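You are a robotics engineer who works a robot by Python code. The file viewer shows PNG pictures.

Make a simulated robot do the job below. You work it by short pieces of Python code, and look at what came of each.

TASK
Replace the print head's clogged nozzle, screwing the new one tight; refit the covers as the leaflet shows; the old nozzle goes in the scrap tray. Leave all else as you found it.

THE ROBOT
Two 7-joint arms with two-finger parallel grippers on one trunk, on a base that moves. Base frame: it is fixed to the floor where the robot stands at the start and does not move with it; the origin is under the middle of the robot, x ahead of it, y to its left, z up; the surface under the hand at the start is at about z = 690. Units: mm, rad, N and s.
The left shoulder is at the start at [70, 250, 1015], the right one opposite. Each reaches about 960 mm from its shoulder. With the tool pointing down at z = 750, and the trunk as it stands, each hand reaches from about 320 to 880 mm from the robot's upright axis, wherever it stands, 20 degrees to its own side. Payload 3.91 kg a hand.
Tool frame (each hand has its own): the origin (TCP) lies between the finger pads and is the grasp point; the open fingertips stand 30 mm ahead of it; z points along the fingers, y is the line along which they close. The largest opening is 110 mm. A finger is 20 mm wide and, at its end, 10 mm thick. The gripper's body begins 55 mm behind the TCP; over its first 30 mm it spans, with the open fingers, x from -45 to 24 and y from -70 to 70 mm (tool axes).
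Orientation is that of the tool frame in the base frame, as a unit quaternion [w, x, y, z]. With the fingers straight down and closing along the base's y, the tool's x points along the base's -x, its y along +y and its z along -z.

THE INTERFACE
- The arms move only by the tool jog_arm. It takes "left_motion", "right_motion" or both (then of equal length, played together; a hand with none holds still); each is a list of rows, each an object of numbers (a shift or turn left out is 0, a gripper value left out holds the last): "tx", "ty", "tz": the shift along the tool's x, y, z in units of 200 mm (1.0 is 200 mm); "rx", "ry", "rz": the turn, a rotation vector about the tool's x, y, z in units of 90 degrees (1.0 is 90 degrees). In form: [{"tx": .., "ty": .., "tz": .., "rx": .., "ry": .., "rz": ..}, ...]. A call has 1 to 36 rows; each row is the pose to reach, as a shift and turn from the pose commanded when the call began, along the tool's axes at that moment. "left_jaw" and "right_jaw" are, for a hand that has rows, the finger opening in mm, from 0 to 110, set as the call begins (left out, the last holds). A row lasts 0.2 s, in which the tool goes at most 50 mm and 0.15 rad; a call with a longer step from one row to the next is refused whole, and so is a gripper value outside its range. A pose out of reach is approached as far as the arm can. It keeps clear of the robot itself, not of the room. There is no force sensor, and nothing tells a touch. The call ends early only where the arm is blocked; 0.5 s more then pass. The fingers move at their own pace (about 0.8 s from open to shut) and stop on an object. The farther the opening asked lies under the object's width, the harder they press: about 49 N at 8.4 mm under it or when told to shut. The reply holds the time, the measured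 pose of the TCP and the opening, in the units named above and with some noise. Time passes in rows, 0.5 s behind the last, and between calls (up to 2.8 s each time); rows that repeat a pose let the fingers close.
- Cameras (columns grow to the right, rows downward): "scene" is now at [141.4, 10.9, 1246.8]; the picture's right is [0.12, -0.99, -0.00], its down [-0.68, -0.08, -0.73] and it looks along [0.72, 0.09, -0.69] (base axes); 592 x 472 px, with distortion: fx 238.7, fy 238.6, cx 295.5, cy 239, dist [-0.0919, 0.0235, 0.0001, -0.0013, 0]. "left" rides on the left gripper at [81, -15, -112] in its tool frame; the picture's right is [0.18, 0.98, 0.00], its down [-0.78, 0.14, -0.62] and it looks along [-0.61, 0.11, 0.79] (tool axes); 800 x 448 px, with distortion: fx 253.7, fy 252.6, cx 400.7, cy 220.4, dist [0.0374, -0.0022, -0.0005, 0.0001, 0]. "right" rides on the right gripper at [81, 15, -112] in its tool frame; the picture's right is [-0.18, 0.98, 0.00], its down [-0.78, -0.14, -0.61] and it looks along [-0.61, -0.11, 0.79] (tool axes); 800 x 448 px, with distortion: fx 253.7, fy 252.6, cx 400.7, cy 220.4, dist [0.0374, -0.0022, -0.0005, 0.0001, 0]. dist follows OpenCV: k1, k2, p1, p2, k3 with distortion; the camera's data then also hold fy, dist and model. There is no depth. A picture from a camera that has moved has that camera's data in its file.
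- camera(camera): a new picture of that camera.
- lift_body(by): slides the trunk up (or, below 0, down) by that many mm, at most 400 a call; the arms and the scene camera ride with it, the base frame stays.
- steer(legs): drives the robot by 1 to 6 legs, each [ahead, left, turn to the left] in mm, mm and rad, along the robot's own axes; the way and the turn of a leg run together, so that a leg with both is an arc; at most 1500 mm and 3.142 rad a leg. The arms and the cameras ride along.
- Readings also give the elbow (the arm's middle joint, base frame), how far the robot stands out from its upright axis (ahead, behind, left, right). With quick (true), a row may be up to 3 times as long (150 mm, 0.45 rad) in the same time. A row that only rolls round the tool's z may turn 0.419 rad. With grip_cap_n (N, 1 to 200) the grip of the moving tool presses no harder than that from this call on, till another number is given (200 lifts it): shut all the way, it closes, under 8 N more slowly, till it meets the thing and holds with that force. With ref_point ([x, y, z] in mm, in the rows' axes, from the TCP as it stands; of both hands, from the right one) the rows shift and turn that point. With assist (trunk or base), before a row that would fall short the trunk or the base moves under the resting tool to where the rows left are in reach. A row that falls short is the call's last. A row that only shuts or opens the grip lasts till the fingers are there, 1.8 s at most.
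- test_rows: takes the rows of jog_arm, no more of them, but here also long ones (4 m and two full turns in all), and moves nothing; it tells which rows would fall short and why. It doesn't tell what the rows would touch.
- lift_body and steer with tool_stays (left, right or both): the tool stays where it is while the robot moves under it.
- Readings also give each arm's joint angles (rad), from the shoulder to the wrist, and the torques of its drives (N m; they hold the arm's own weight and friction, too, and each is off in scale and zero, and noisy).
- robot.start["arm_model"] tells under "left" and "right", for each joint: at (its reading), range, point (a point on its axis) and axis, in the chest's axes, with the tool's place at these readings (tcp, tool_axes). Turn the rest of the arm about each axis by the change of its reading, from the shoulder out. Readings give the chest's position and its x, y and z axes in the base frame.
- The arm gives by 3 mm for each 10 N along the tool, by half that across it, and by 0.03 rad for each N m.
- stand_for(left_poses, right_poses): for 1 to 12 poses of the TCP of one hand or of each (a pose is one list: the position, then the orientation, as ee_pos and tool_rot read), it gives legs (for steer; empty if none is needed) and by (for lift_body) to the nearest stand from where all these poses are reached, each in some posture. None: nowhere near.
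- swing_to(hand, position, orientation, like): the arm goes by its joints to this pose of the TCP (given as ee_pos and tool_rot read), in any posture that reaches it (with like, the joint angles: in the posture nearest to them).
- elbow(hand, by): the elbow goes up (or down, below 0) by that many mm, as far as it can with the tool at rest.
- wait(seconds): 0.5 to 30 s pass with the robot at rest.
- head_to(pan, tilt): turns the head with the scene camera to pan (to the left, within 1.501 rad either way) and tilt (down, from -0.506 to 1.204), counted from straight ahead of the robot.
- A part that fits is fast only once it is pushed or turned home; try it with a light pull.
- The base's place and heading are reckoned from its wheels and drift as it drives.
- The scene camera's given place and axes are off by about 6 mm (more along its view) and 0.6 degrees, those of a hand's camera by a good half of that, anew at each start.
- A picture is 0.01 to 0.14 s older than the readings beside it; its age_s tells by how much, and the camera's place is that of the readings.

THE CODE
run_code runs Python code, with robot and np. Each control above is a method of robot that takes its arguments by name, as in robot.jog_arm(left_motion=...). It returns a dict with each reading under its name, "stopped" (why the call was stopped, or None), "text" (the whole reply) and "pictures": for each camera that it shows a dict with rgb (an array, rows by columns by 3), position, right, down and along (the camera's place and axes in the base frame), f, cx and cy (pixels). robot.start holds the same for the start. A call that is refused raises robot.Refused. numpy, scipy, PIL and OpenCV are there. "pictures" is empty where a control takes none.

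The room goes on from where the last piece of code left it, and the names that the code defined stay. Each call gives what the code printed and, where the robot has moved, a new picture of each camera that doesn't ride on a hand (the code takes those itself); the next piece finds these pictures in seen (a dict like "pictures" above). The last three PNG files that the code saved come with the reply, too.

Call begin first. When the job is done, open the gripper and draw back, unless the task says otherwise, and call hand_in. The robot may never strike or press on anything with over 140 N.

Request:
begin()

```text
The code runs in /workdir/runs/start0.
t: 0.0
left_ee_pos: [501.8, 222.7, 952.1]
left_tool_rot: [0.0, 0.0, 1.0, 0.0]
left_width: 110.0
left_joint angles: [1.433, 0.805, -1.028, 2.011, 1.674, -2.011, 1.201]
left_joint torques: [18.7, 1.32, 8.14, -0.59, 0.03, 0.01, -0.01]
left_elbow: [355.7, 529.2, 985.9]
right_ee_pos: [599.0, -203.3, 946.3]
right_tool_rot: [-0.001, 0.0, 1.0, -0.001]
right_width: 109.9
right_joint angles: [1.436, 0.644, -1.056, 1.695, 1.506, -2.012, 1.007]
right_joint torques: [26.19, 0.2, 8.55, 4.43, -0.11, 0.33, -0.02]
right_elbow: [398.2, -476.7, 980.6]
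trunk travel left (down, up): [-450.0, 490.0]
robot x, y, heading: [3.9, 2.8, -0.001]
stands out: [654.0, 290.0, 609.0, 561.0]
chest position: [3.6, 0.5, 1014.4]
chest axes: [[1.0, 0.0, -0.0041], [0.0, 1.0, -0.0002], [0.0041, 0.0002, 1.0]]
head pan, tilt: [0.122, 0.754]
at 0 s; pictures: scene
```

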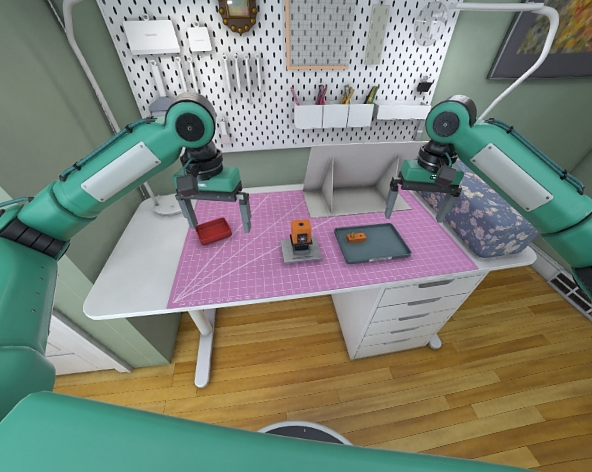

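```python
from PIL import Image
import cv2, json
def save(p,name,scale=1,crop=None):
    im=Image.fromarray(p['rgb'] if isinstance(p,dict) else p)
    if crop: im=im.crop(crop)
    if scale!=1: im=im.resize((int(im.width*scale),int(im.height*scale)),Image.LANCZOS)
    im.save(name)
print(robot.start.keys())
print(robot.start['arm_model'])
L=robot.camera(camera='left'); R=robot.camera(camera='right')
print(L['text'])
print({k:v for k,v in L['pictures']['left'].items() if k!='rgb'})
save(L['pictures']['left'],'l.png',1.5); save(R['pictures']['right'],'r.png',1.5)
save(robot.start['pictures']['scene'],'s.png',5,(180,130,440,290))
```

```text
dict_keys(['stopped', 'text', 't', 'left_ee_pos', 'left_tool_rot', 'left_width', 'left_joint angles', 'left_joint torques', 'left_elbow', 'right_ee_pos', 'right_tool_rot', 'right_width', 'right_joint angles', 'right_joint torques', 'right_elbow', 'trunk travel left (down, up)', 'robot x, y, heading', 'stands out', 'chest position', 'chest axes', 'head pan, tilt', 'pictures', 'arm_model'])
{'left': {'at': [1.43257, 0.80512, -1.02782, 2.0101, 1.67325, -2.01097, 1.20131], 'range': [[-1.15192, 2.96706], [-0.40143, 2.56563], [-2.56563, 2.56563], [0.03491, 2.51327], [-2.86234, 2.86234], [-2.00713, 2.00713], [-3.00197, 3.00197]], 'point': [[65.8, 174.2, 0.6], [65.8, 249.8, 0.6], [148.3, 336.3, -10.5], [354.2, 526.3, -27.8], [410.8, 434.4, 24.9], [492.3, 222.2, 132.5], [492.7, 222.2, 77.5]], 'axis': [[0.0, -1.0, -0.0002], [0.1337, -0.0002, 0.991], [-0.6868, -0.7209, 0.0926], [0.2546, -0.3579, -0.8984], [-0.3241, 0.8437, -0.4279], [-0.9324, -0.3615, -0.0064], [-0.0067, -0.0004, 1.0]], 'slides': [False, False, False, False, False, False, False], 'tcp': [493.6, 222.3, -57.5], 'tool_axes': [[-1.0, -0.0004, -0.0067], [-0.0004, 1.0, 0.0004], [0.0067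, 0.0004, -1.0]]}, 'right': {'at': [1.43693, 0.64368, -1.0561, 1.69454, 1.50692, -2.01202, 1.0074], 'range': [[-1.15192, 2.96706], [-0.40143, 2.56563], [-2.56563, 2.56563], [0.03491, 2.51327], [-2.86234, 2.86234], [-2.00713, 2.00713], [-3.00197, 3.00197]], 'point': [[65.8, -174.6, 0.6], [65.8, -250.2, 0.6], [161.0, -322.2, -11.9], [394.7, -476.3, -32.5], [468.7, -395.9, 17.4], [589.3, -203.5, 125.7], [589.7, -203.5, 70.7]], 'axis': [[0.0, -1.0, -0.0002], [-0.1295, 0.0002, -0.9916], [0.7931, -0.6002, -0.1037], [-0.1803, -0.3939, 0.9013], [0.4794, 0.7649, 0.4302], [0.8456, -0.5338, 0.0067], [0.0075, -0.0006, -1.0]], 'slides': [False, False, False, False, False, False, False], 'tcp': [590.7, -203.6, -64.3], 'tool_axes': [[-1.0, -0.0004, -0.0075], [-0.0004, 1.0, -0.0006], [0.0075, -0.0006, -1.0]]}}
taken
{'position': array([ 420.1,  208. , 1065.6]), 'right': array([-1.781e-01,  9.840e-01, -4.000e-04]), 'down': array([0.7756, 0.1407, 0.6153]), 'along': array([ 0.6056,  0.1093, -0.7883]), 'f': 253.7, 'cx': 400.7, 'cy': 220.4, 'fy': 252.6, 'dist': array([ 0.0374, -0.0022, -0.0005,  0.0001,  0.    ]), 'model': 'radial', 'age_s': 0.034}
at 0 s; pictures: l.png, r.png, s.png
```

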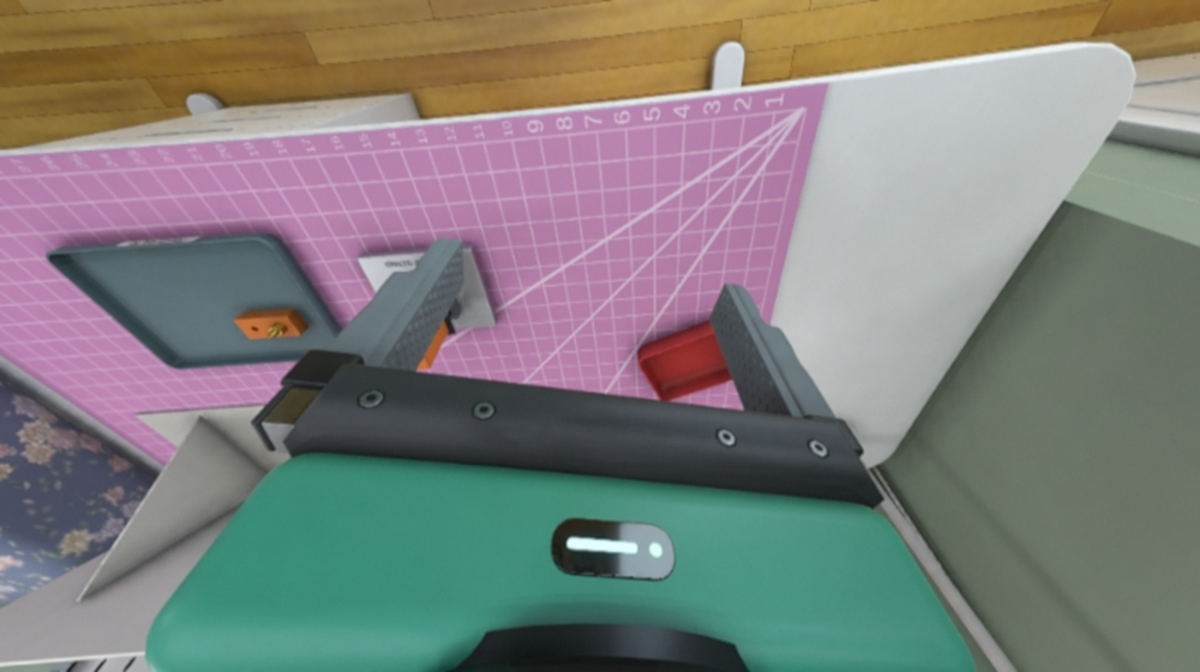

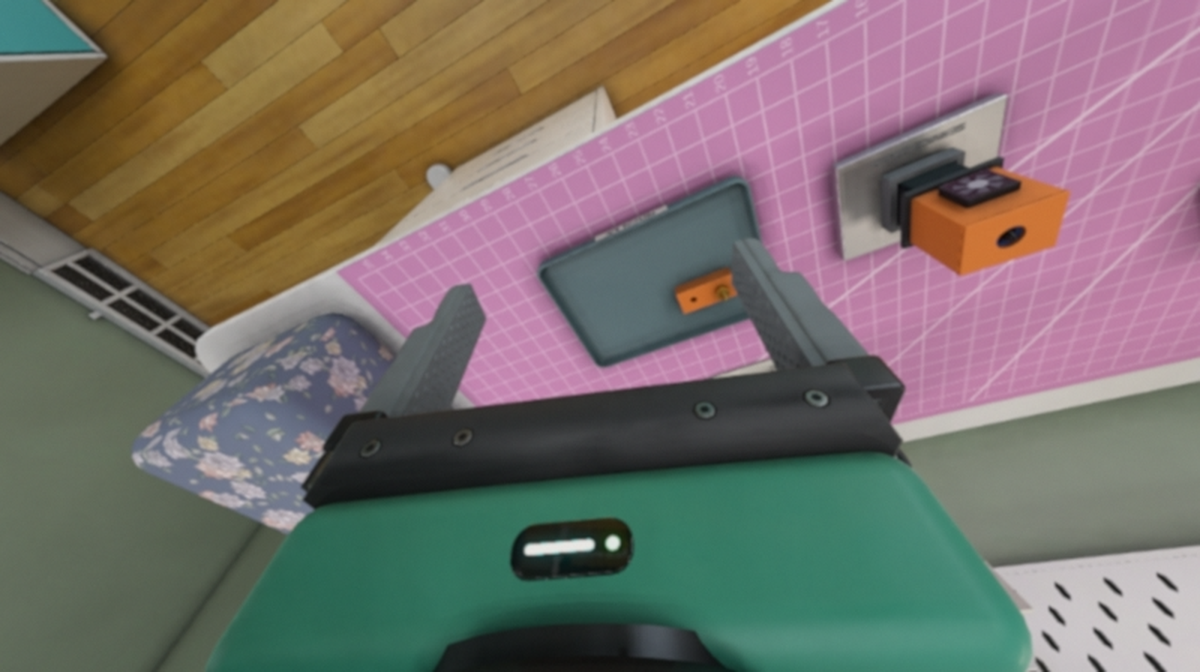

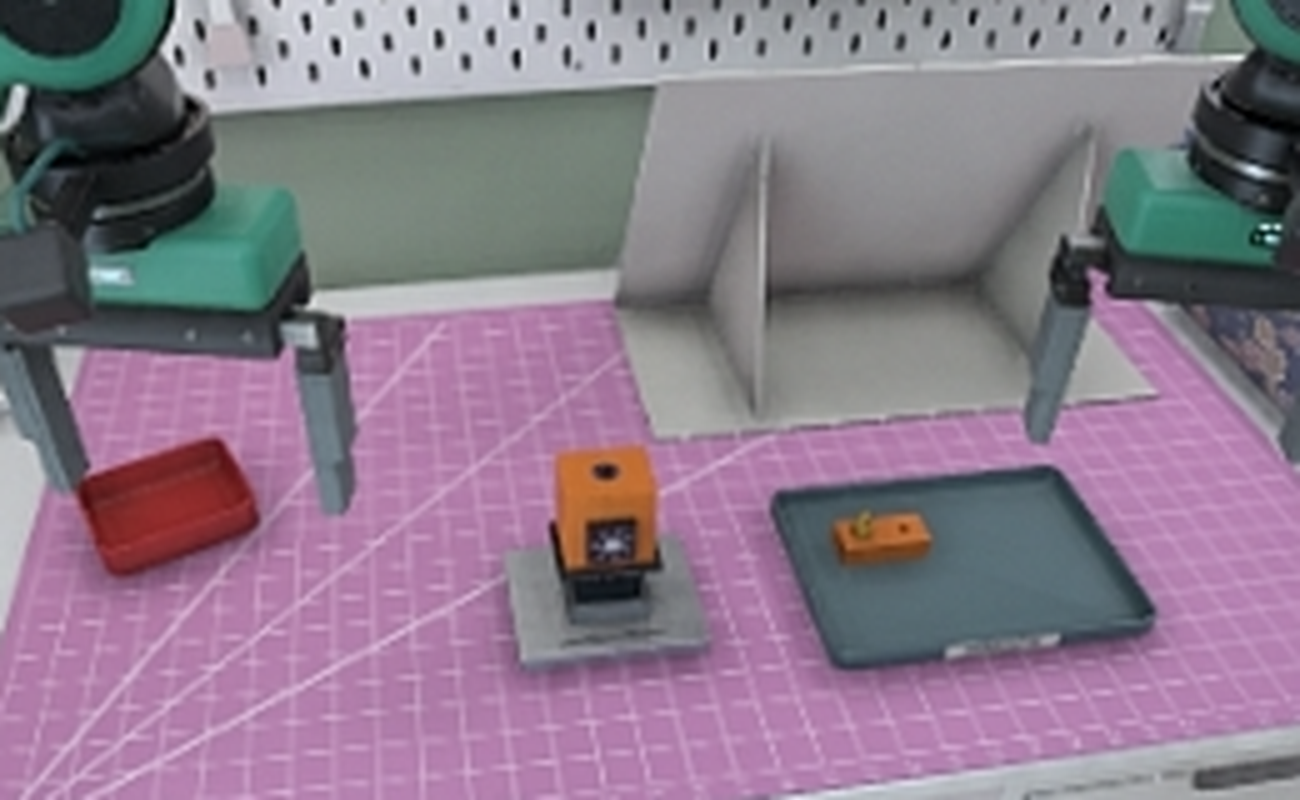

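```python
from scipy.spatial.transform import Rotation as Rot
def K(p): return np.array([[p['f'],0,p['cx']],[0,p.get('fy',p['f']),p['cy']],[0,0,1.]])
def Rc(p): return np.array([p['right'],p['down'],p['along']]).T
def ray(p,u,v):
    x=cv2.undistortPointsIter(np.array([[[u,v]]],float),K(p),np.array(p['dist'],float),None,None,(3,100,1e-9))[0,0]
    d=Rc(p)@np.array([x[0],x[1],1]); return np.array(p['position'],float),d/np.linalg.norm(d)
def onz(p,u,v,z):
    o,d=ray(p,u,v); return o+d*(z-o[2])/d[2]
def proj(p,X):
    X=np.atleast_2d(np.array(X,float)); c=(X-p['position'])@Rc(p)
    return cv2.projectPoints(c,np.zeros(3),np.zeros(3),K(p),np.array(p['dist'],float))[0][:,0]
def tri(obs):
    A=np.zeros((3,3));b=np.zeros(3)
    rs=[ray(*o) for o in obs]
    for o,d in rs:
        M=np.eye(3)-np.outer(d,d);A+=M;b+=M@o
    X=np.linalg.solve(A,b)
    return X,[round(float(np.linalg.norm(np.cross(X-o,d))),2) for o,d in rs]
np.set_printoptions(precision=2,suppress=True)
S0=robot.start['pictures']['scene'];L0=L['pictures']['left'];R0=R['pictures']['right']
def s5(u,v): return (S0,180+u/5,130+v/5)
print('head top',tri([s5(604,471),(R0,1011/1.5,236/1.5)]))
print('noz',tri([s5(864,520),(R0,724/1.5,292/1.5),(L0,277/1.5,331/1.5)]))
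print('base corner',tri([s5(710,645),(R0,838/1.5,162/1.5),(L0,360/1.5,257/1.5)]))
for n,uv in dict(st1=(658,440),st2=(1156,396),st3=(618,306),wall1=(618,290),red=(170,520),tray=(960,570)).items(): print(n,onz(*s5(*uv),690))
for z in [800,850,900]: print(onz(*s5(660,85),z),onz(*s5(1200,58),z))
save(S0,'s.png',2.5)
```

```text
head top (array([674.71,  62.52, 804.54]), [3.65, 3.65])
noz (array([ 747.49, -103.02,  719.27]), [4.69, 2.28, 3.58])
base corner (array([642.57,  -5.75, 701.17]), [6.46, 3.05, 5.53])
st1 [847.22  37.51 690.  ]
st2 [ 956.31 -357.45  690.  ]
st3 [1029.51   85.48  690.  ]
wall1 [1055.73   88.04  690.  ]
red [716.39 370.14 690.  ]
tray [ 733.19 -174.49  690.  ]
[1247.12   69.11  800.  ] [1415.38 -479.22  800.  ]
[1123.38   62.6   850.  ] [1272.81 -424.37  850.  ]
[999.64  56.08 900.  ] [1130.24 -369.52  900.  ]
at 0 s; pictures: s.png
```

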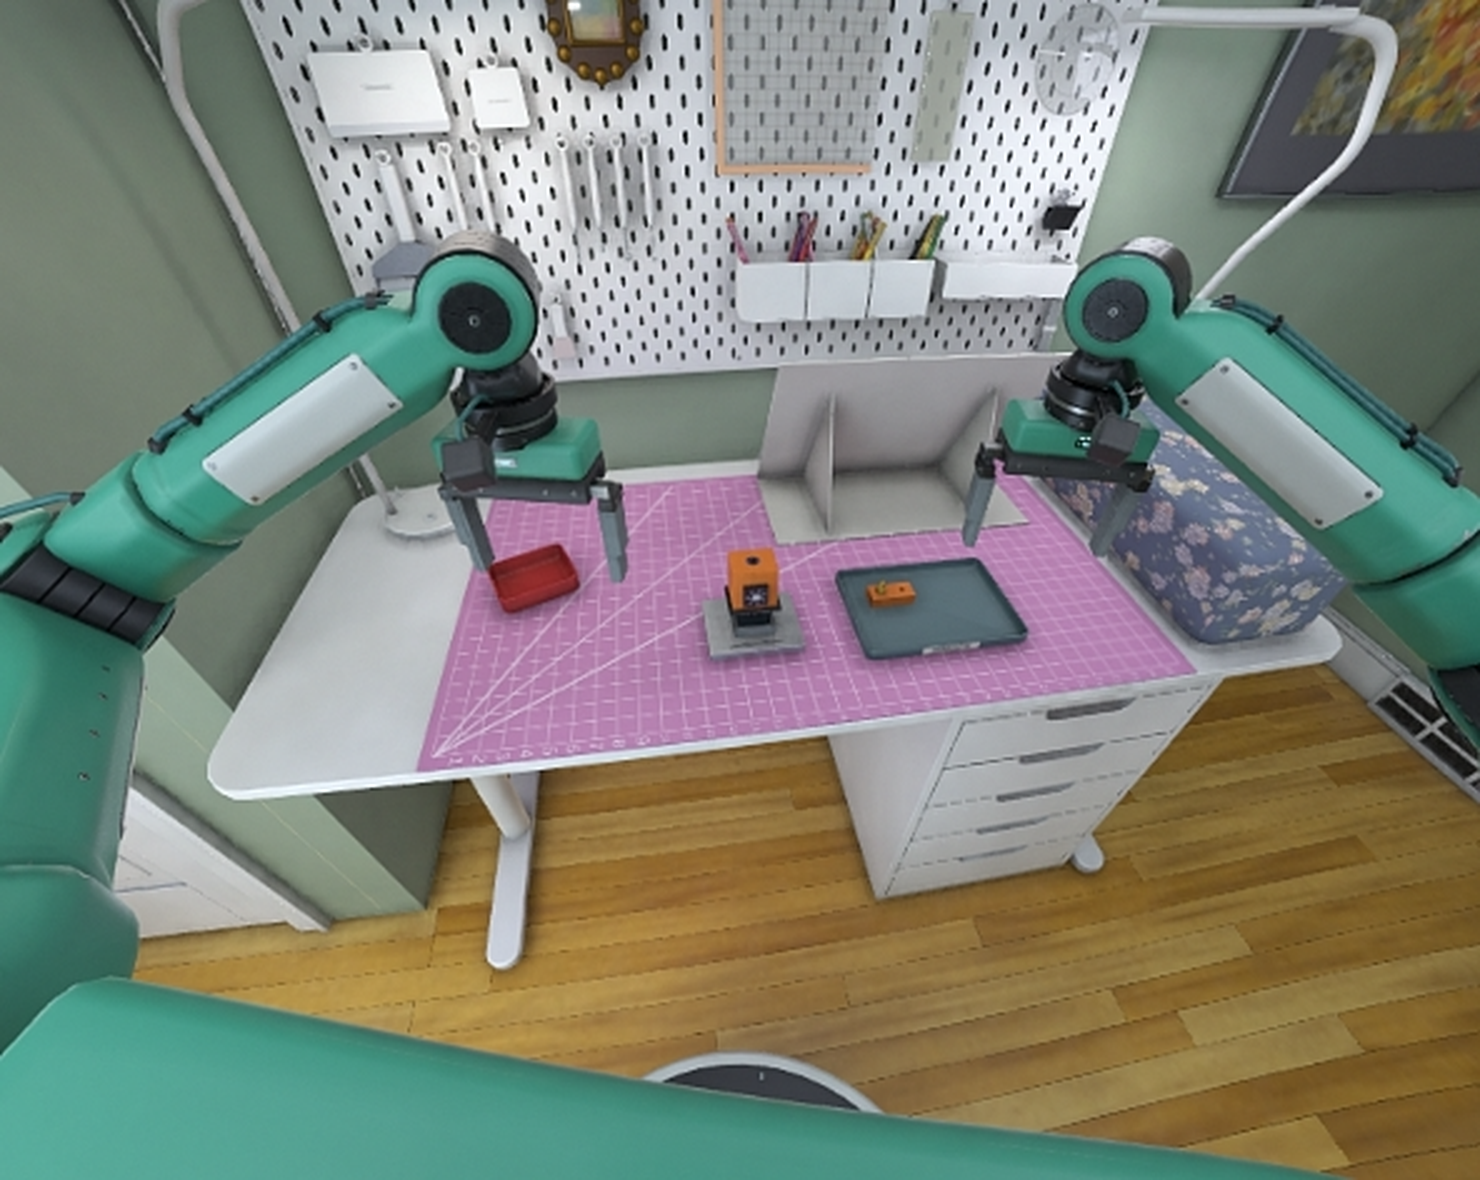

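```python
for n,uv in dict(dl=(230,797),dm=(830,735),dr=(1335,660),bl=(360,500),bm=(700,465)).items(): print(n,onz(S0,uv[0]/2.5,uv[1]/2.5,690))
ST={'r':robot.start}
def q2R(q): return Rot.from_quat([q[1],q[2],q[3],q[0]]).as_matrix()
def R2q(M):
    q=Rot.from_matrix(M).as_quat(); return [float(q[3]),float(q[0]),float(q[1]),float(q[2])]
def upd(r):
    if 'left_ee_pos' in r: ST['r']=r
    if r.get('stopped'): print('STOPPED',r['stopped'])
    return r
def pose(h): r=ST['r']; return np.array(r[h+'_ee_pos'],float),q2R(r[h+'_tool_rot'])
RD=np.diag([-1.,1,-1])
def Rz(a): return Rot.from_euler('z',a,degrees=True).as_matrix()
def Ry(a): return Rot.from_euler('y',a,degrees=True).as_matrix()
def Rx(a): return Rot.from_euler('x',a,degrees=True).as_matrix()
def down(yaw=0): return Rz(yaw)@RD
def row(dp,rv): return dict(tx=float(dp[0]/200),ty=float(dp[1]/200),tz=float(dp[2]/200),rx=float(rv[0]/(np.pi/2)),ry=float(rv[1]/(np.pi/2)),rz=float(rv[2]/(np.pi/2)))
def mkrows(h,p,M=None,step=35,astep=0.12,frm=None):
    p0,M0=frm if frm is not None else pose(h)
    if M is None: M=M0
    dp=M0.T@(np.array(p,float)-p0); rv=Rot.from_matrix(M0.T@M).as_rotvec()
    n=int(max(1,np.ceil(np.linalg.norm(dp)/step),np.ceil(np.linalg.norm(rv)/astep)))
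    return [row(dp*i/n,rv*i/n) for i in range(1,n+1)]
def rep(h):
    p,M=pose(h); r=ST['r']
    yaw=np.degrees(np.arctan2(-M[1,0],-M[0,0]))
    print(h,'p',p,'z-axis',np.round(M[:,2],3).tolist(),'yaw %.1f'%yaw,'w',r[h+'_width'],'q',r[h+'_joint angles'],'t',r['t'])
def jog(h,rows,jaw=None,**kw):
    a={h+'_motion':rows}
    if jaw is not None: a[h+'_jaw']=jaw
    return upd(robot.jog_arm(**a,**kw))
def go(h,p,M=None,jaw=None,step=35,astep=0.12,quiet=False,**kw):
    for k in range(4):
        rows=mkrows(h,p,M,step,astep)
        r=jog(h,rows[:36],jaw,**kw)
        if len(rows)<=36 or r['stopped']: break
    if not quiet: rep(h)
    return r
def test(h,p,M=None):
    rows=mkrows(h,p,M,45,0.14)
    r=robot.test_rows(**{h+'_motion':rows[:36]}); print(r['text'])
def cam(h): return robot.camera(camera=h)['pictures'][h]
test('right',[750,-200,1100],down(0))
r=go('right',[750,-200,1100],down(0)); print(r['text'])
R1=cam('right'); save(R1,'r.png',1.5)
```

```text
dl [356.84 576.93 690.  ]
dm [519.97 -43.16 690.  ]
dr [ 703.43 -711.28  690.  ]
bl [888.54 758.14 690.  ]
bm [1059.76  194.31  690.  ]
every row is in reach
right p [ 748.7 -201.7 1098.3] z-axis [-0.004, -0.002, -1.0] yaw 0.1 w 109.9 q [1.941, 0.304, -1.525, 0.771, 1.712, -1.929, 0.501] t 2.0
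t: 2.0
left_ee_pos: [501.9, 222.8, 952.2]
left_tool_rot: [0.0, 0.0, 1.0, 0.0]
left_width: 110.0
left_joint angles: [1.417, 0.801, -1.014, 2.012, 1.665, -2.019, 1.203]
left_joint torques: [19.0, 1.7, 8.43, -0.81, 0.09, 0.05, -0.04]
left_elbow: [358.2, 526.5, 981.9]
right_ee_pos: [748.7, -201.7, 1098.3]
right_tool_rot: [-0.002, -0.001, 1.0, -0.001]
right_width: 109.9
right_joint angles: [1.941, 0.304, -1.525, 0.771, 1.712, -1.929, 0.501]
right_joint torques: [30.59, -2.2, 6.17, 2.16, -0.16, 0.32, -0.05]
right_elbow: [433.7, -350.0, 1158.6]
right joints allow a turn about the tool's z of: [2.443, -3.491]
trunk travel left (down, up): [-450.0, 490.0]
robot x, y, heading: [3.9, 2.8, -0.001]
stands out: [803.0, 290.0, 608.0, 422.0]
chest position: [4.6, 1.1, 1017.5]
chest axes: [[1.0, -0.0001, -0.0045], [0.0001, 1.0, -0.0004], [0.0045, 0.0003, 1.0]]
head pan, tilt: [0.122, 0.754]
at 2 s; pictures: scene, r.png
```

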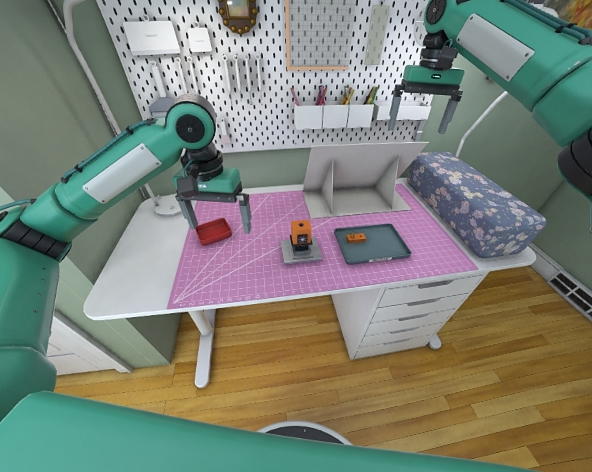

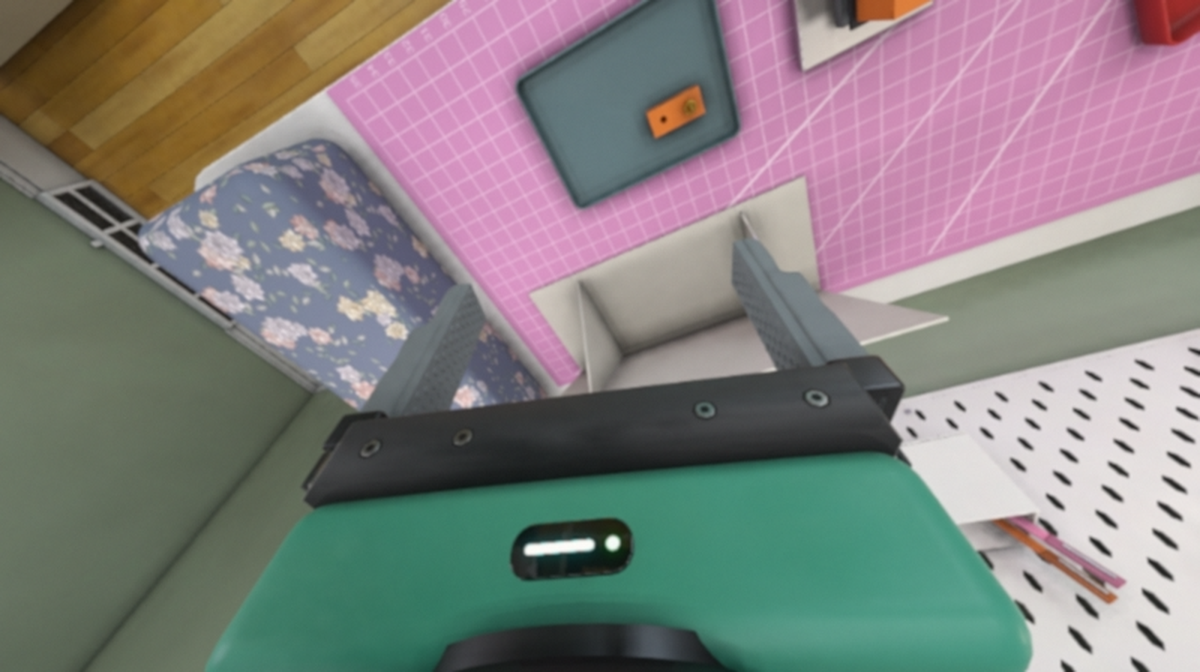

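```python
S1=seen['scene']
save(S1,'s.png',6,(270,70,470,230))
print('top L',tri([(S1,311,147),(R1,947/1.5,319/1.5)]))
print('bot L',tri([(S1,303.5,191),(R1,820/1.5,292/1.5)]))
print('base L',tri([(S1,311.5,218),(R1,805/1.5,178/1.5)]))
print('base R',tri([(S1,411,209),(R1,530/1.5,292/1.5)]))
print('bin top L front',tri([(S1,294.5,105),(R1,1035/1.5,513/1.5)]))
print('bin bot L front',tri([(S1,296,128),(R1,970/1.5,435/1.5)]))
```

```text
top L (array([902.49,  57.44, 946.7 ]), [6.17, 6.17])
bot L (array([1045.51,   92.14,  689.3 ]), [7.47, 7.47])
base L (array([860.84,  43.87, 686.97]), [7.16, 7.16])
base R (array([ 971.12, -360.19,  683.25]), [2.62, 2.62])
bin top L front (array([1073.57,  130.34, 1029.28]), [3.82, 3.82])
bin bot L front (array([1058.5 ,  124.47,  954.64]), [6.31, 6.31])
at 2 s; pictures: s.png
```

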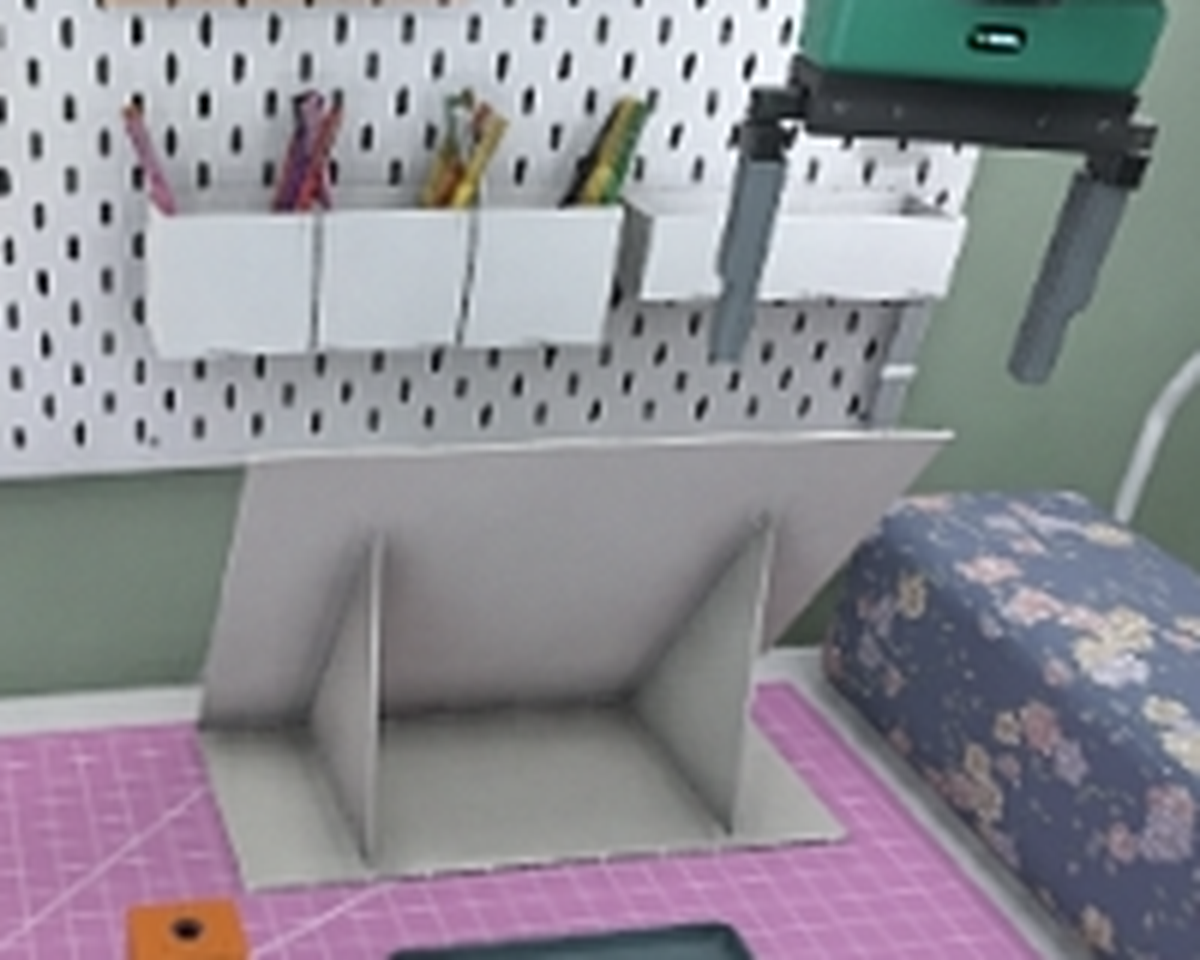

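```python
A=np.radians(15.3); NV=np.array([np.cos(A),np.sin(A),0]); TV=np.array([-np.sin(A),np.cos(A),0])
def nt(X): return np.array([X@NV,X@TV,X[2]])
def W(n,t,z): return n*NV+t*TV+np.array([0,0,z])
for n,(u,v,z) in dict(drawer=(878,898,0),drawerR=(1068,866,0),foot=(505,968,20),footR=(1090,872,20),wallc=(428,908,0),door=(330,930,0),dl=(230,797,690),dm=(830,735,690),base200=(752,1052,200),base300=(752,1052,300)).items():
    X=onz(S0,u/2.5,v/2.5,z); print(n,X,nt(X))
print(nt(onz(S1,270+955/6,70+435/6,947)),nt(onz(S1,270+248/6,70+460/6,947)))
for u,v in [(150,210),(620,205),(652,222),(962,215)]:
    print([nt(onz(S1,270+u/6,70+v/6,z)) for z in (1010,1030)])
```

```text
drawer [ 607.21 -215.13   -0.  ] [ 528.92 -367.73   -0.  ]
drawerR [ 711.46 -624.19    0.  ] [ 521.54 -789.81    0.  ]
foot [382.3  477.54  20.  ] [494.76 359.74  20.  ]
footR [ 693.22 -658.19   20.  ] [ 494.97 -817.79   20.  ]
wallc [467.23 683.2    0.  ] [630.95 535.7    0.  ]
door [394.9  860.85   0.  ] [608.06 726.14   0.  ]
dl [356.84 576.93 690.  ] [496.43 462.32 690.  ]
dm [519.97 -43.16 690.  ] [ 490.15 -178.84  690.  ]
base200 [288.04   9.28 200.  ] [280.28 -67.05 200.  ]
base300 [274.04   9.44 300.  ] [266.81 -63.21 300.  ]
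[ 872.29 -603.4   947.  ] [ 873.13 -184.46  947.  ]
[array([1133.96, -169.58, 1010.  ]), array([1050.76, -157.63, 1030.  ])]
[array([1121.81, -484.46, 1010.  ]), array([1039.63, -446.16, 1030.  ])]
[array([1079.06, -488.77, 1010.  ]), array([1000.46, -450.11, 1030.  ])]
[array([1097.11, -725.55, 1010.  ]), array([1017.  , -667.07, 1030.  ])]
at 2 s; pictures: none, as the robot has not moved
```

```python
r=upd(robot.steer(legs=[[0,0,float(A)],[130,-130,0]])); print(r['text'])
r=upd(robot.head_to(pan=0,tilt=0.75))
print(nt(pose('left')[0]),nt(pose('right')[0]))
```

```text
t: 5.0
left_ee_pos: [583.9, 259.8, 953.5]
left_tool_rot: [-0.001, -0.134, 0.991, 0.0]
left_width: 110.0
left_joint angles: [1.417, 0.801, -1.014, 2.012, 1.665, -2.019, 1.203]
left_joint torques: [19.04, 1.84, 8.25, -0.28, -0.03, 0.14, -0.01]
left_elbow: [366.4, 516.7, 981.5]
right_ee_pos: [935.5, -80.5, 1098.9]
right_tool_rot: [0.001, -0.135, 0.991, 0.001]
right_width: 109.9
right_joint angles: [1.941, 0.305, -1.524, 0.777, 1.71, -1.925, 0.503]
right_joint torques: [31.08, -1.89, 5.99, 2.46, -0.16, 0.43, -0.07]
right_elbow: [671.0, -310.2, 1158.2]
trunk travel left (down, up): [-452.0, 488.0]
robot x, y, heading: [156.3, -87.8, 0.266]
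stands out: [802.0, 290.0, 608.0, 422.0]
chest position: [164.1, -86.0, 1017.3]
chest axes: [[0.964, 0.2657, -0.0042], [-0.2657, 0.964, -0.0006], [0.0039, 0.0017, 1.0]]
head pan, tilt: [0.122, 0.754]
[632.    96.66 953.4 ] [ 881.42 -324.48 1098.6 ]
at 6 s; pictures: scene
```

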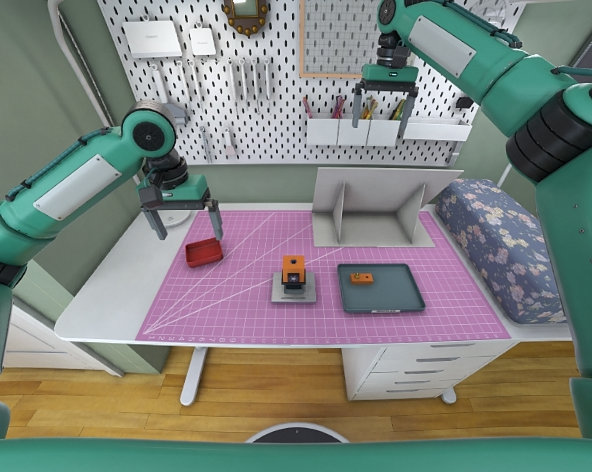

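```python
D=Rz(15.3)
def dk(p):
    q=dict(p)
    for k in ('position','right','down','along'): q[k]=D.T@np.array(p[k],float)
    return q
def pose(h): r=ST['r']; return D.T@np.array(r[h+'_ee_pos'],float),D.T@q2R(r[h+'_tool_rot'])
def cam(h): return dk(robot.camera(camera=h)['pictures'][h])
def elb(h): return D.T@np.array(ST['r'][h+'_elbow'])
S2=dk(seen['scene'])
upd(robot.head_to(pan=-0.3,tilt=0.2))
S3=cam('scene'); save(S3,'s.png',2)
S0d,S1d,R0d,R1d,L0d=map(dk,(S0,S1,R0,R1,L0))
```

```text
at 7 s; pictures: scene, s.png
```

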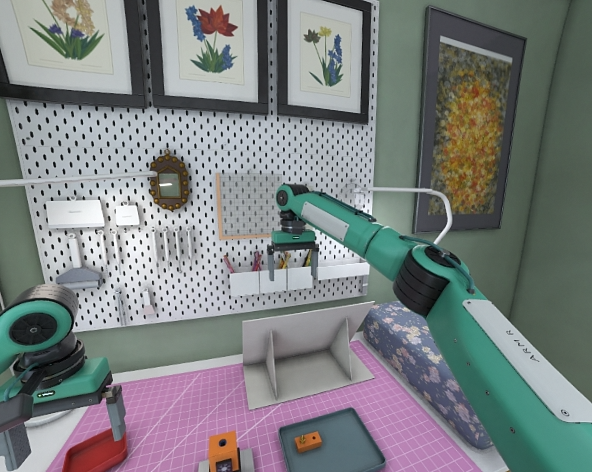

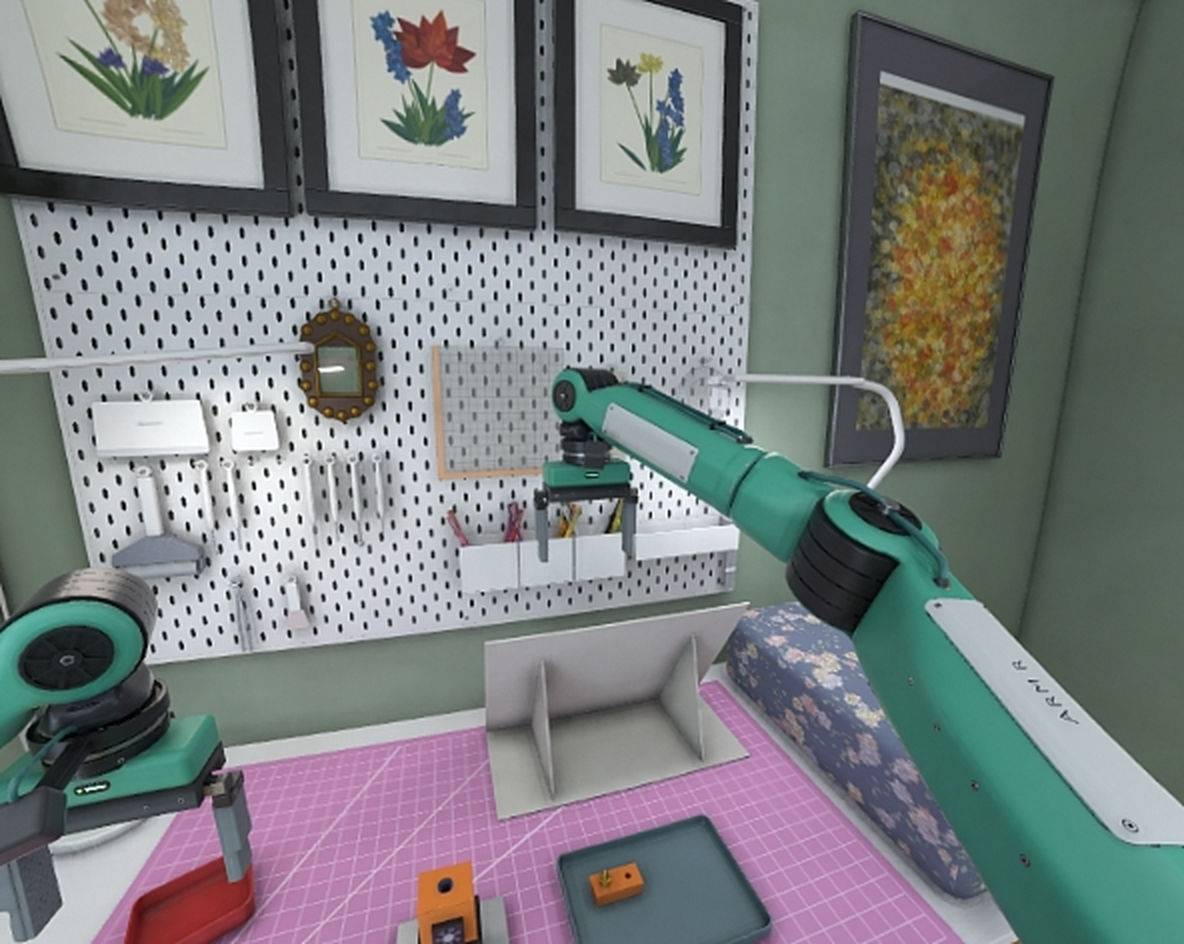

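```python
print('lamp tip',tri([(S0d,1128/2.5,17/2.5),(S3,712/2,378/2)]))
print('lamp j',tri([(S0d,1360/2.5,15/2.5),(S3,862/2,381/2)]))
print('bin TL',tri([(S0d,294.5,105),(S3,460/2,546/2),(R1d,1035/1.5,513/1.5)]))
print('shelf TR',tri([(S1d,270+962/6,70+215/6),(S2,472,125)]))
print('board TR',tri([(S1d,270+955/6,70+435/6),(S3,749/2,602/2)]))
print('board TL',tri([(S1d,270+248/6,70+460/6),(S3,485/2,642/2),(R1d,947/1.5,319/1.5)]))
upd(robot.head_to(pan=0,tilt=0.75))
test('right',[860,-380,1060],down(90))
go('right',[860,-380,1060],down(90))
test('right',[880,-380,1060],down(179))
```

```text
lamp tip (array([ 808.61, -479.07, 1298.26]), [8.87, 8.87])
lamp j (array([ 991.27, -915.98, 1306.37]), [1.68, 1.68])
bin TL (array([1066.22, -160.64, 1029.43]), [5.63, 5.15, 5.47])
shelf TR (array([1151.34, -765.8 ,  996.39]), [0.53, 0.53])
board TR (array([ 914.54, -634.48,  930.29]), [1.73, 1.73])
board TL (array([ 883.15, -185.23,  949.78]), [6.44, 2.95, 6.0])
every row is in reach
right p [ 856.69 -383.03 1061.2 ] z-axis [-0.005, -0.004, -1.0] yaw 90.1 w 109.9 q [1.866, 0.496, -1.457, 1.018, 1.662, -1.922, -1.018] t 12.7
every row is in reach
at 13 s; pictures: scene
```

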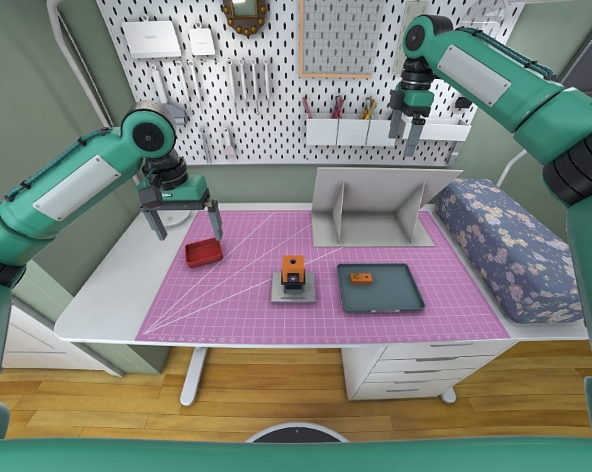

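```python
go('right',[870,-370,1040],down(179))
M=Ry(-12)@down(179)
test('right',[940,-370,1010],M)
go('right',[940,-370,1010],M)
R2=cam('right'); print(R2['position']); save(R2,'r.png',2)
```

```text
right p [ 871.78 -367.67 1038.8 ] z-axis [0.001, 0.004, -1.0] yaw 178.7 w 109.9 q [1.85, 0.461, -1.489, 0.979, 1.669, -1.873, -2.571] t 15.6
every row is in reach
right p [ 938.26 -371.76 1010.5 ] z-axis [0.215, -0.002, -0.977] yaw 179.1 w 109.9 q [1.799, 0.415, -1.508, 0.878, 1.534, -1.63, -2.663] t 16.7
[ 994.05 -386.09 1138.3 ]
at 17 s; pictures: scene, r.png
```

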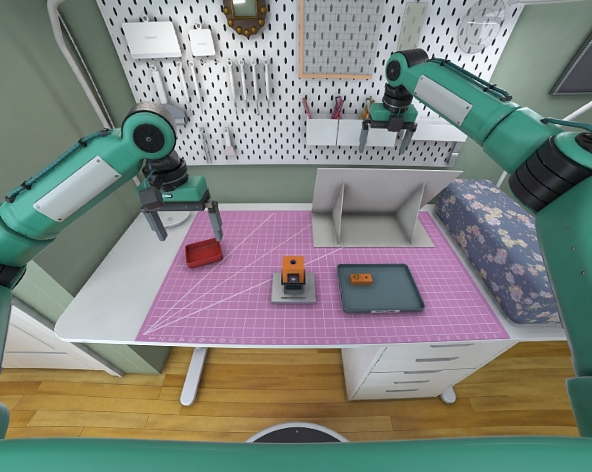

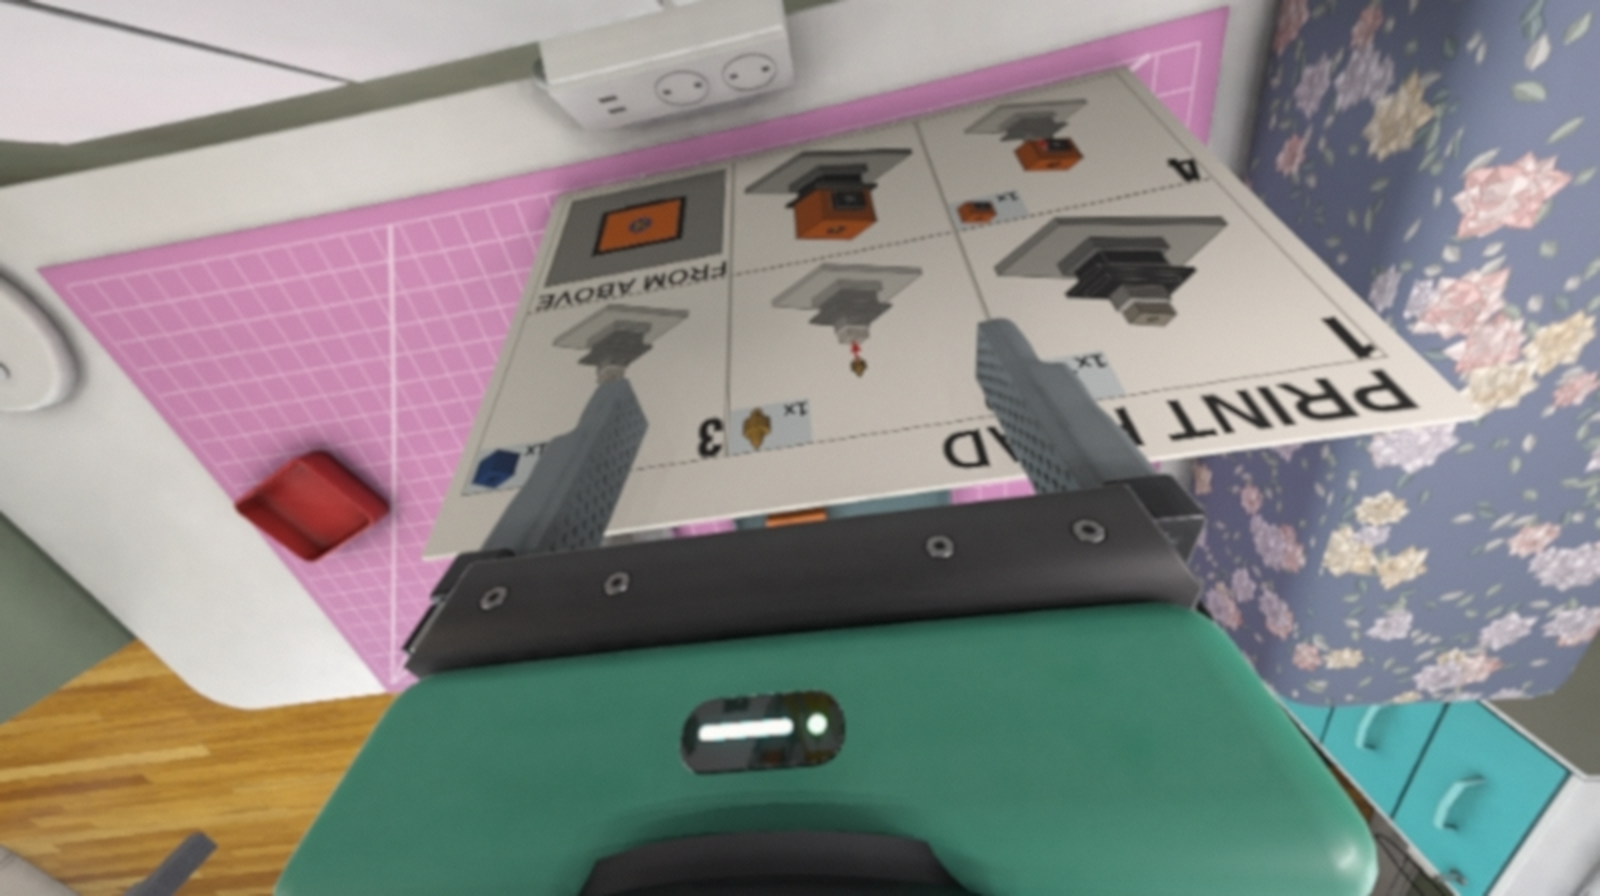

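```python
def rectify(p,O,ex,ey,w,h,s):
    u,v=np.meshgrid(np.arange(int(w*s))/s,np.arange(int(h*s))/s)
    X=O+u[...,None]*ex+v[...,None]*ey
    c=(X-p['position'])@Rc(p); x=c[...,0]/c[...,2]; y=c[...,1]/c[...,2]
    k1,k2,p1,p2,k3=p['dist']; r2=x*x+y*y; f=1+k1*r2+k2*r2*r2+k3*r2**3
    xd=x*f+2*p1*x*y+p2*(r2+2*x*x); yd=y*f+p1*(r2+2*y*y)+2*p2*x*y
    return cv2.remap(p['rgb'],(xd*p['f']+p['cx']).astype('f4'),(yd*p['fy']+p['cy']).astype('f4'),cv2.INTER_CUBIC)
bn=np.array([np.cos(np.pi/6),0,.5]); bey=np.array([.5,0,-np.cos(np.pi/6)])
def onplane(p,u,v,P,n):
    o,d=ray(p,u,v); return o+d*((P-o)@n)/(d@n)
for uv in [(425,556),(1478,417),(1130,68),(555,195)]: print(onplane(R2,uv[0]/2,uv[1]/2,np.array([883,0,949.]),bn))
BO=np.array([883,-615,949.])-10*bey
save(rectify(R2,BO,np.array([0,1.,0]),bey,450,320,3),'b.png')
print('bin',tri([(R2,352/2,82/2),(S2,338,145.5)]))
```

```text
[ 879.54 -180.63  955.  ]
[ 877.97 -596.62  957.71]
[1026.84 -601.35  699.86]
[1032.12 -175.06  690.72]
bin (array([1045.33, -257.92,  951.48]), [7.08, 7.08])
at 17 s; pictures: b.png
```

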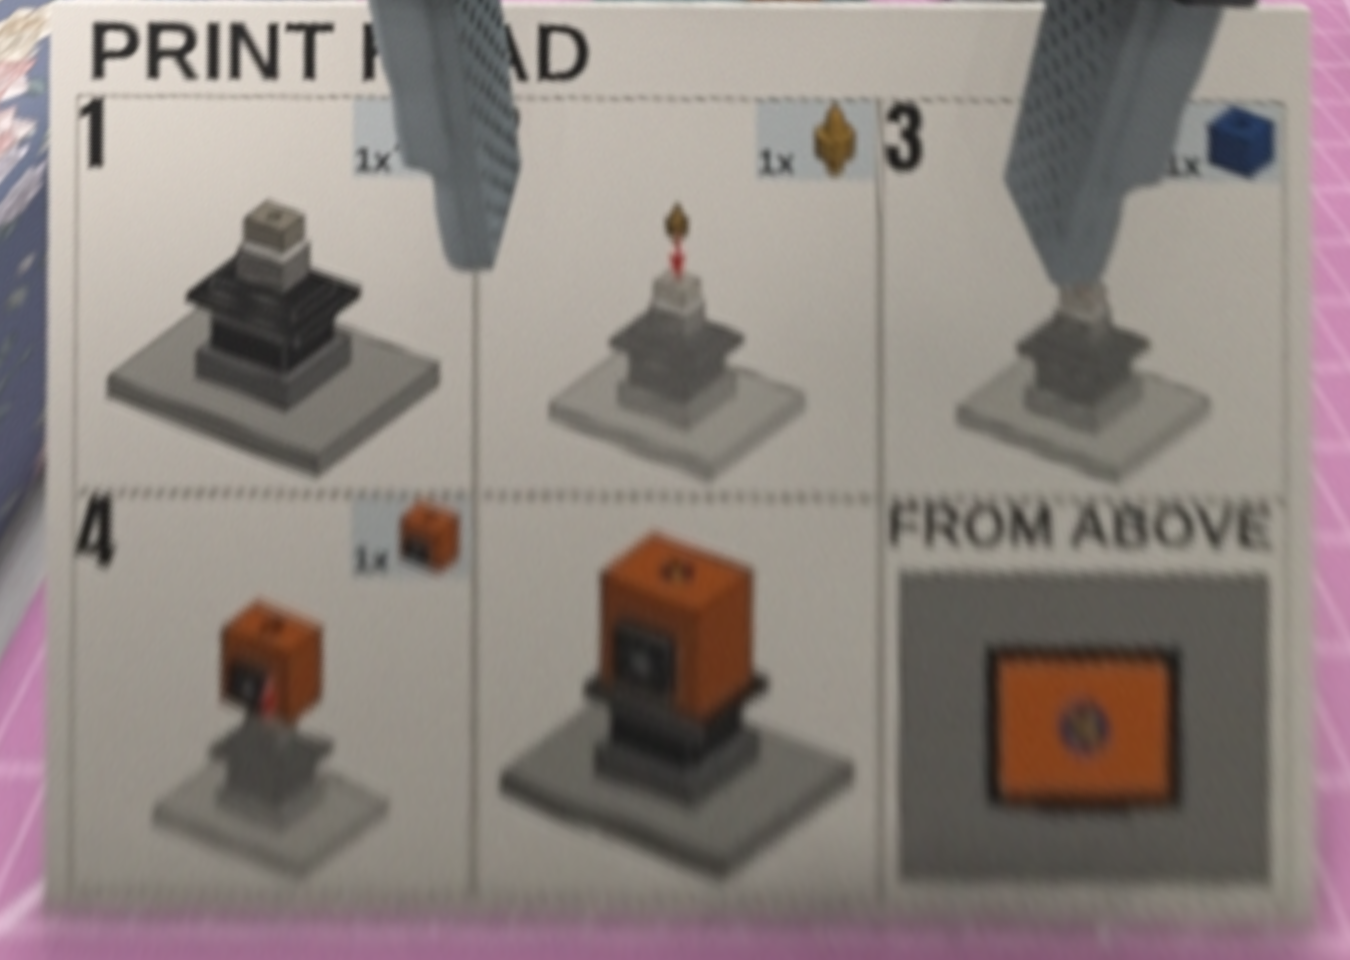

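```python
BO=np.array([880,-615,955.])-10*bey
go('right',[945,-250,975],M)
R3=cam('right'); save(rectify(R3,BO,np.array([0,1.,0]),bey,450,320,3),'b1.png')
go('right',[945,-470,975],M)
R4=cam('right'); save(rectify(R4,BO,np.array([0,1.,0]),bey,450,320,3),'b2.png')
```

```text
right p [ 945.52 -249.33  975.1 ] z-axis [0.203, -0.003, -0.979] yaw 179.0 w 109.9 q [1.768, 0.201, -1.531, 0.78, 1.534, -1.59, -2.545] t 17.9
right p [ 946.33 -472.98  973.1 ] z-axis [0.21, 0.009, -0.978] yaw 179.2 w 109.9 q [1.77, 0.541, -1.545, 0.84, 1.555, -1.571, -2.826] t 19.8
at 20 s; pictures: scene, b1.png, b2.png
```

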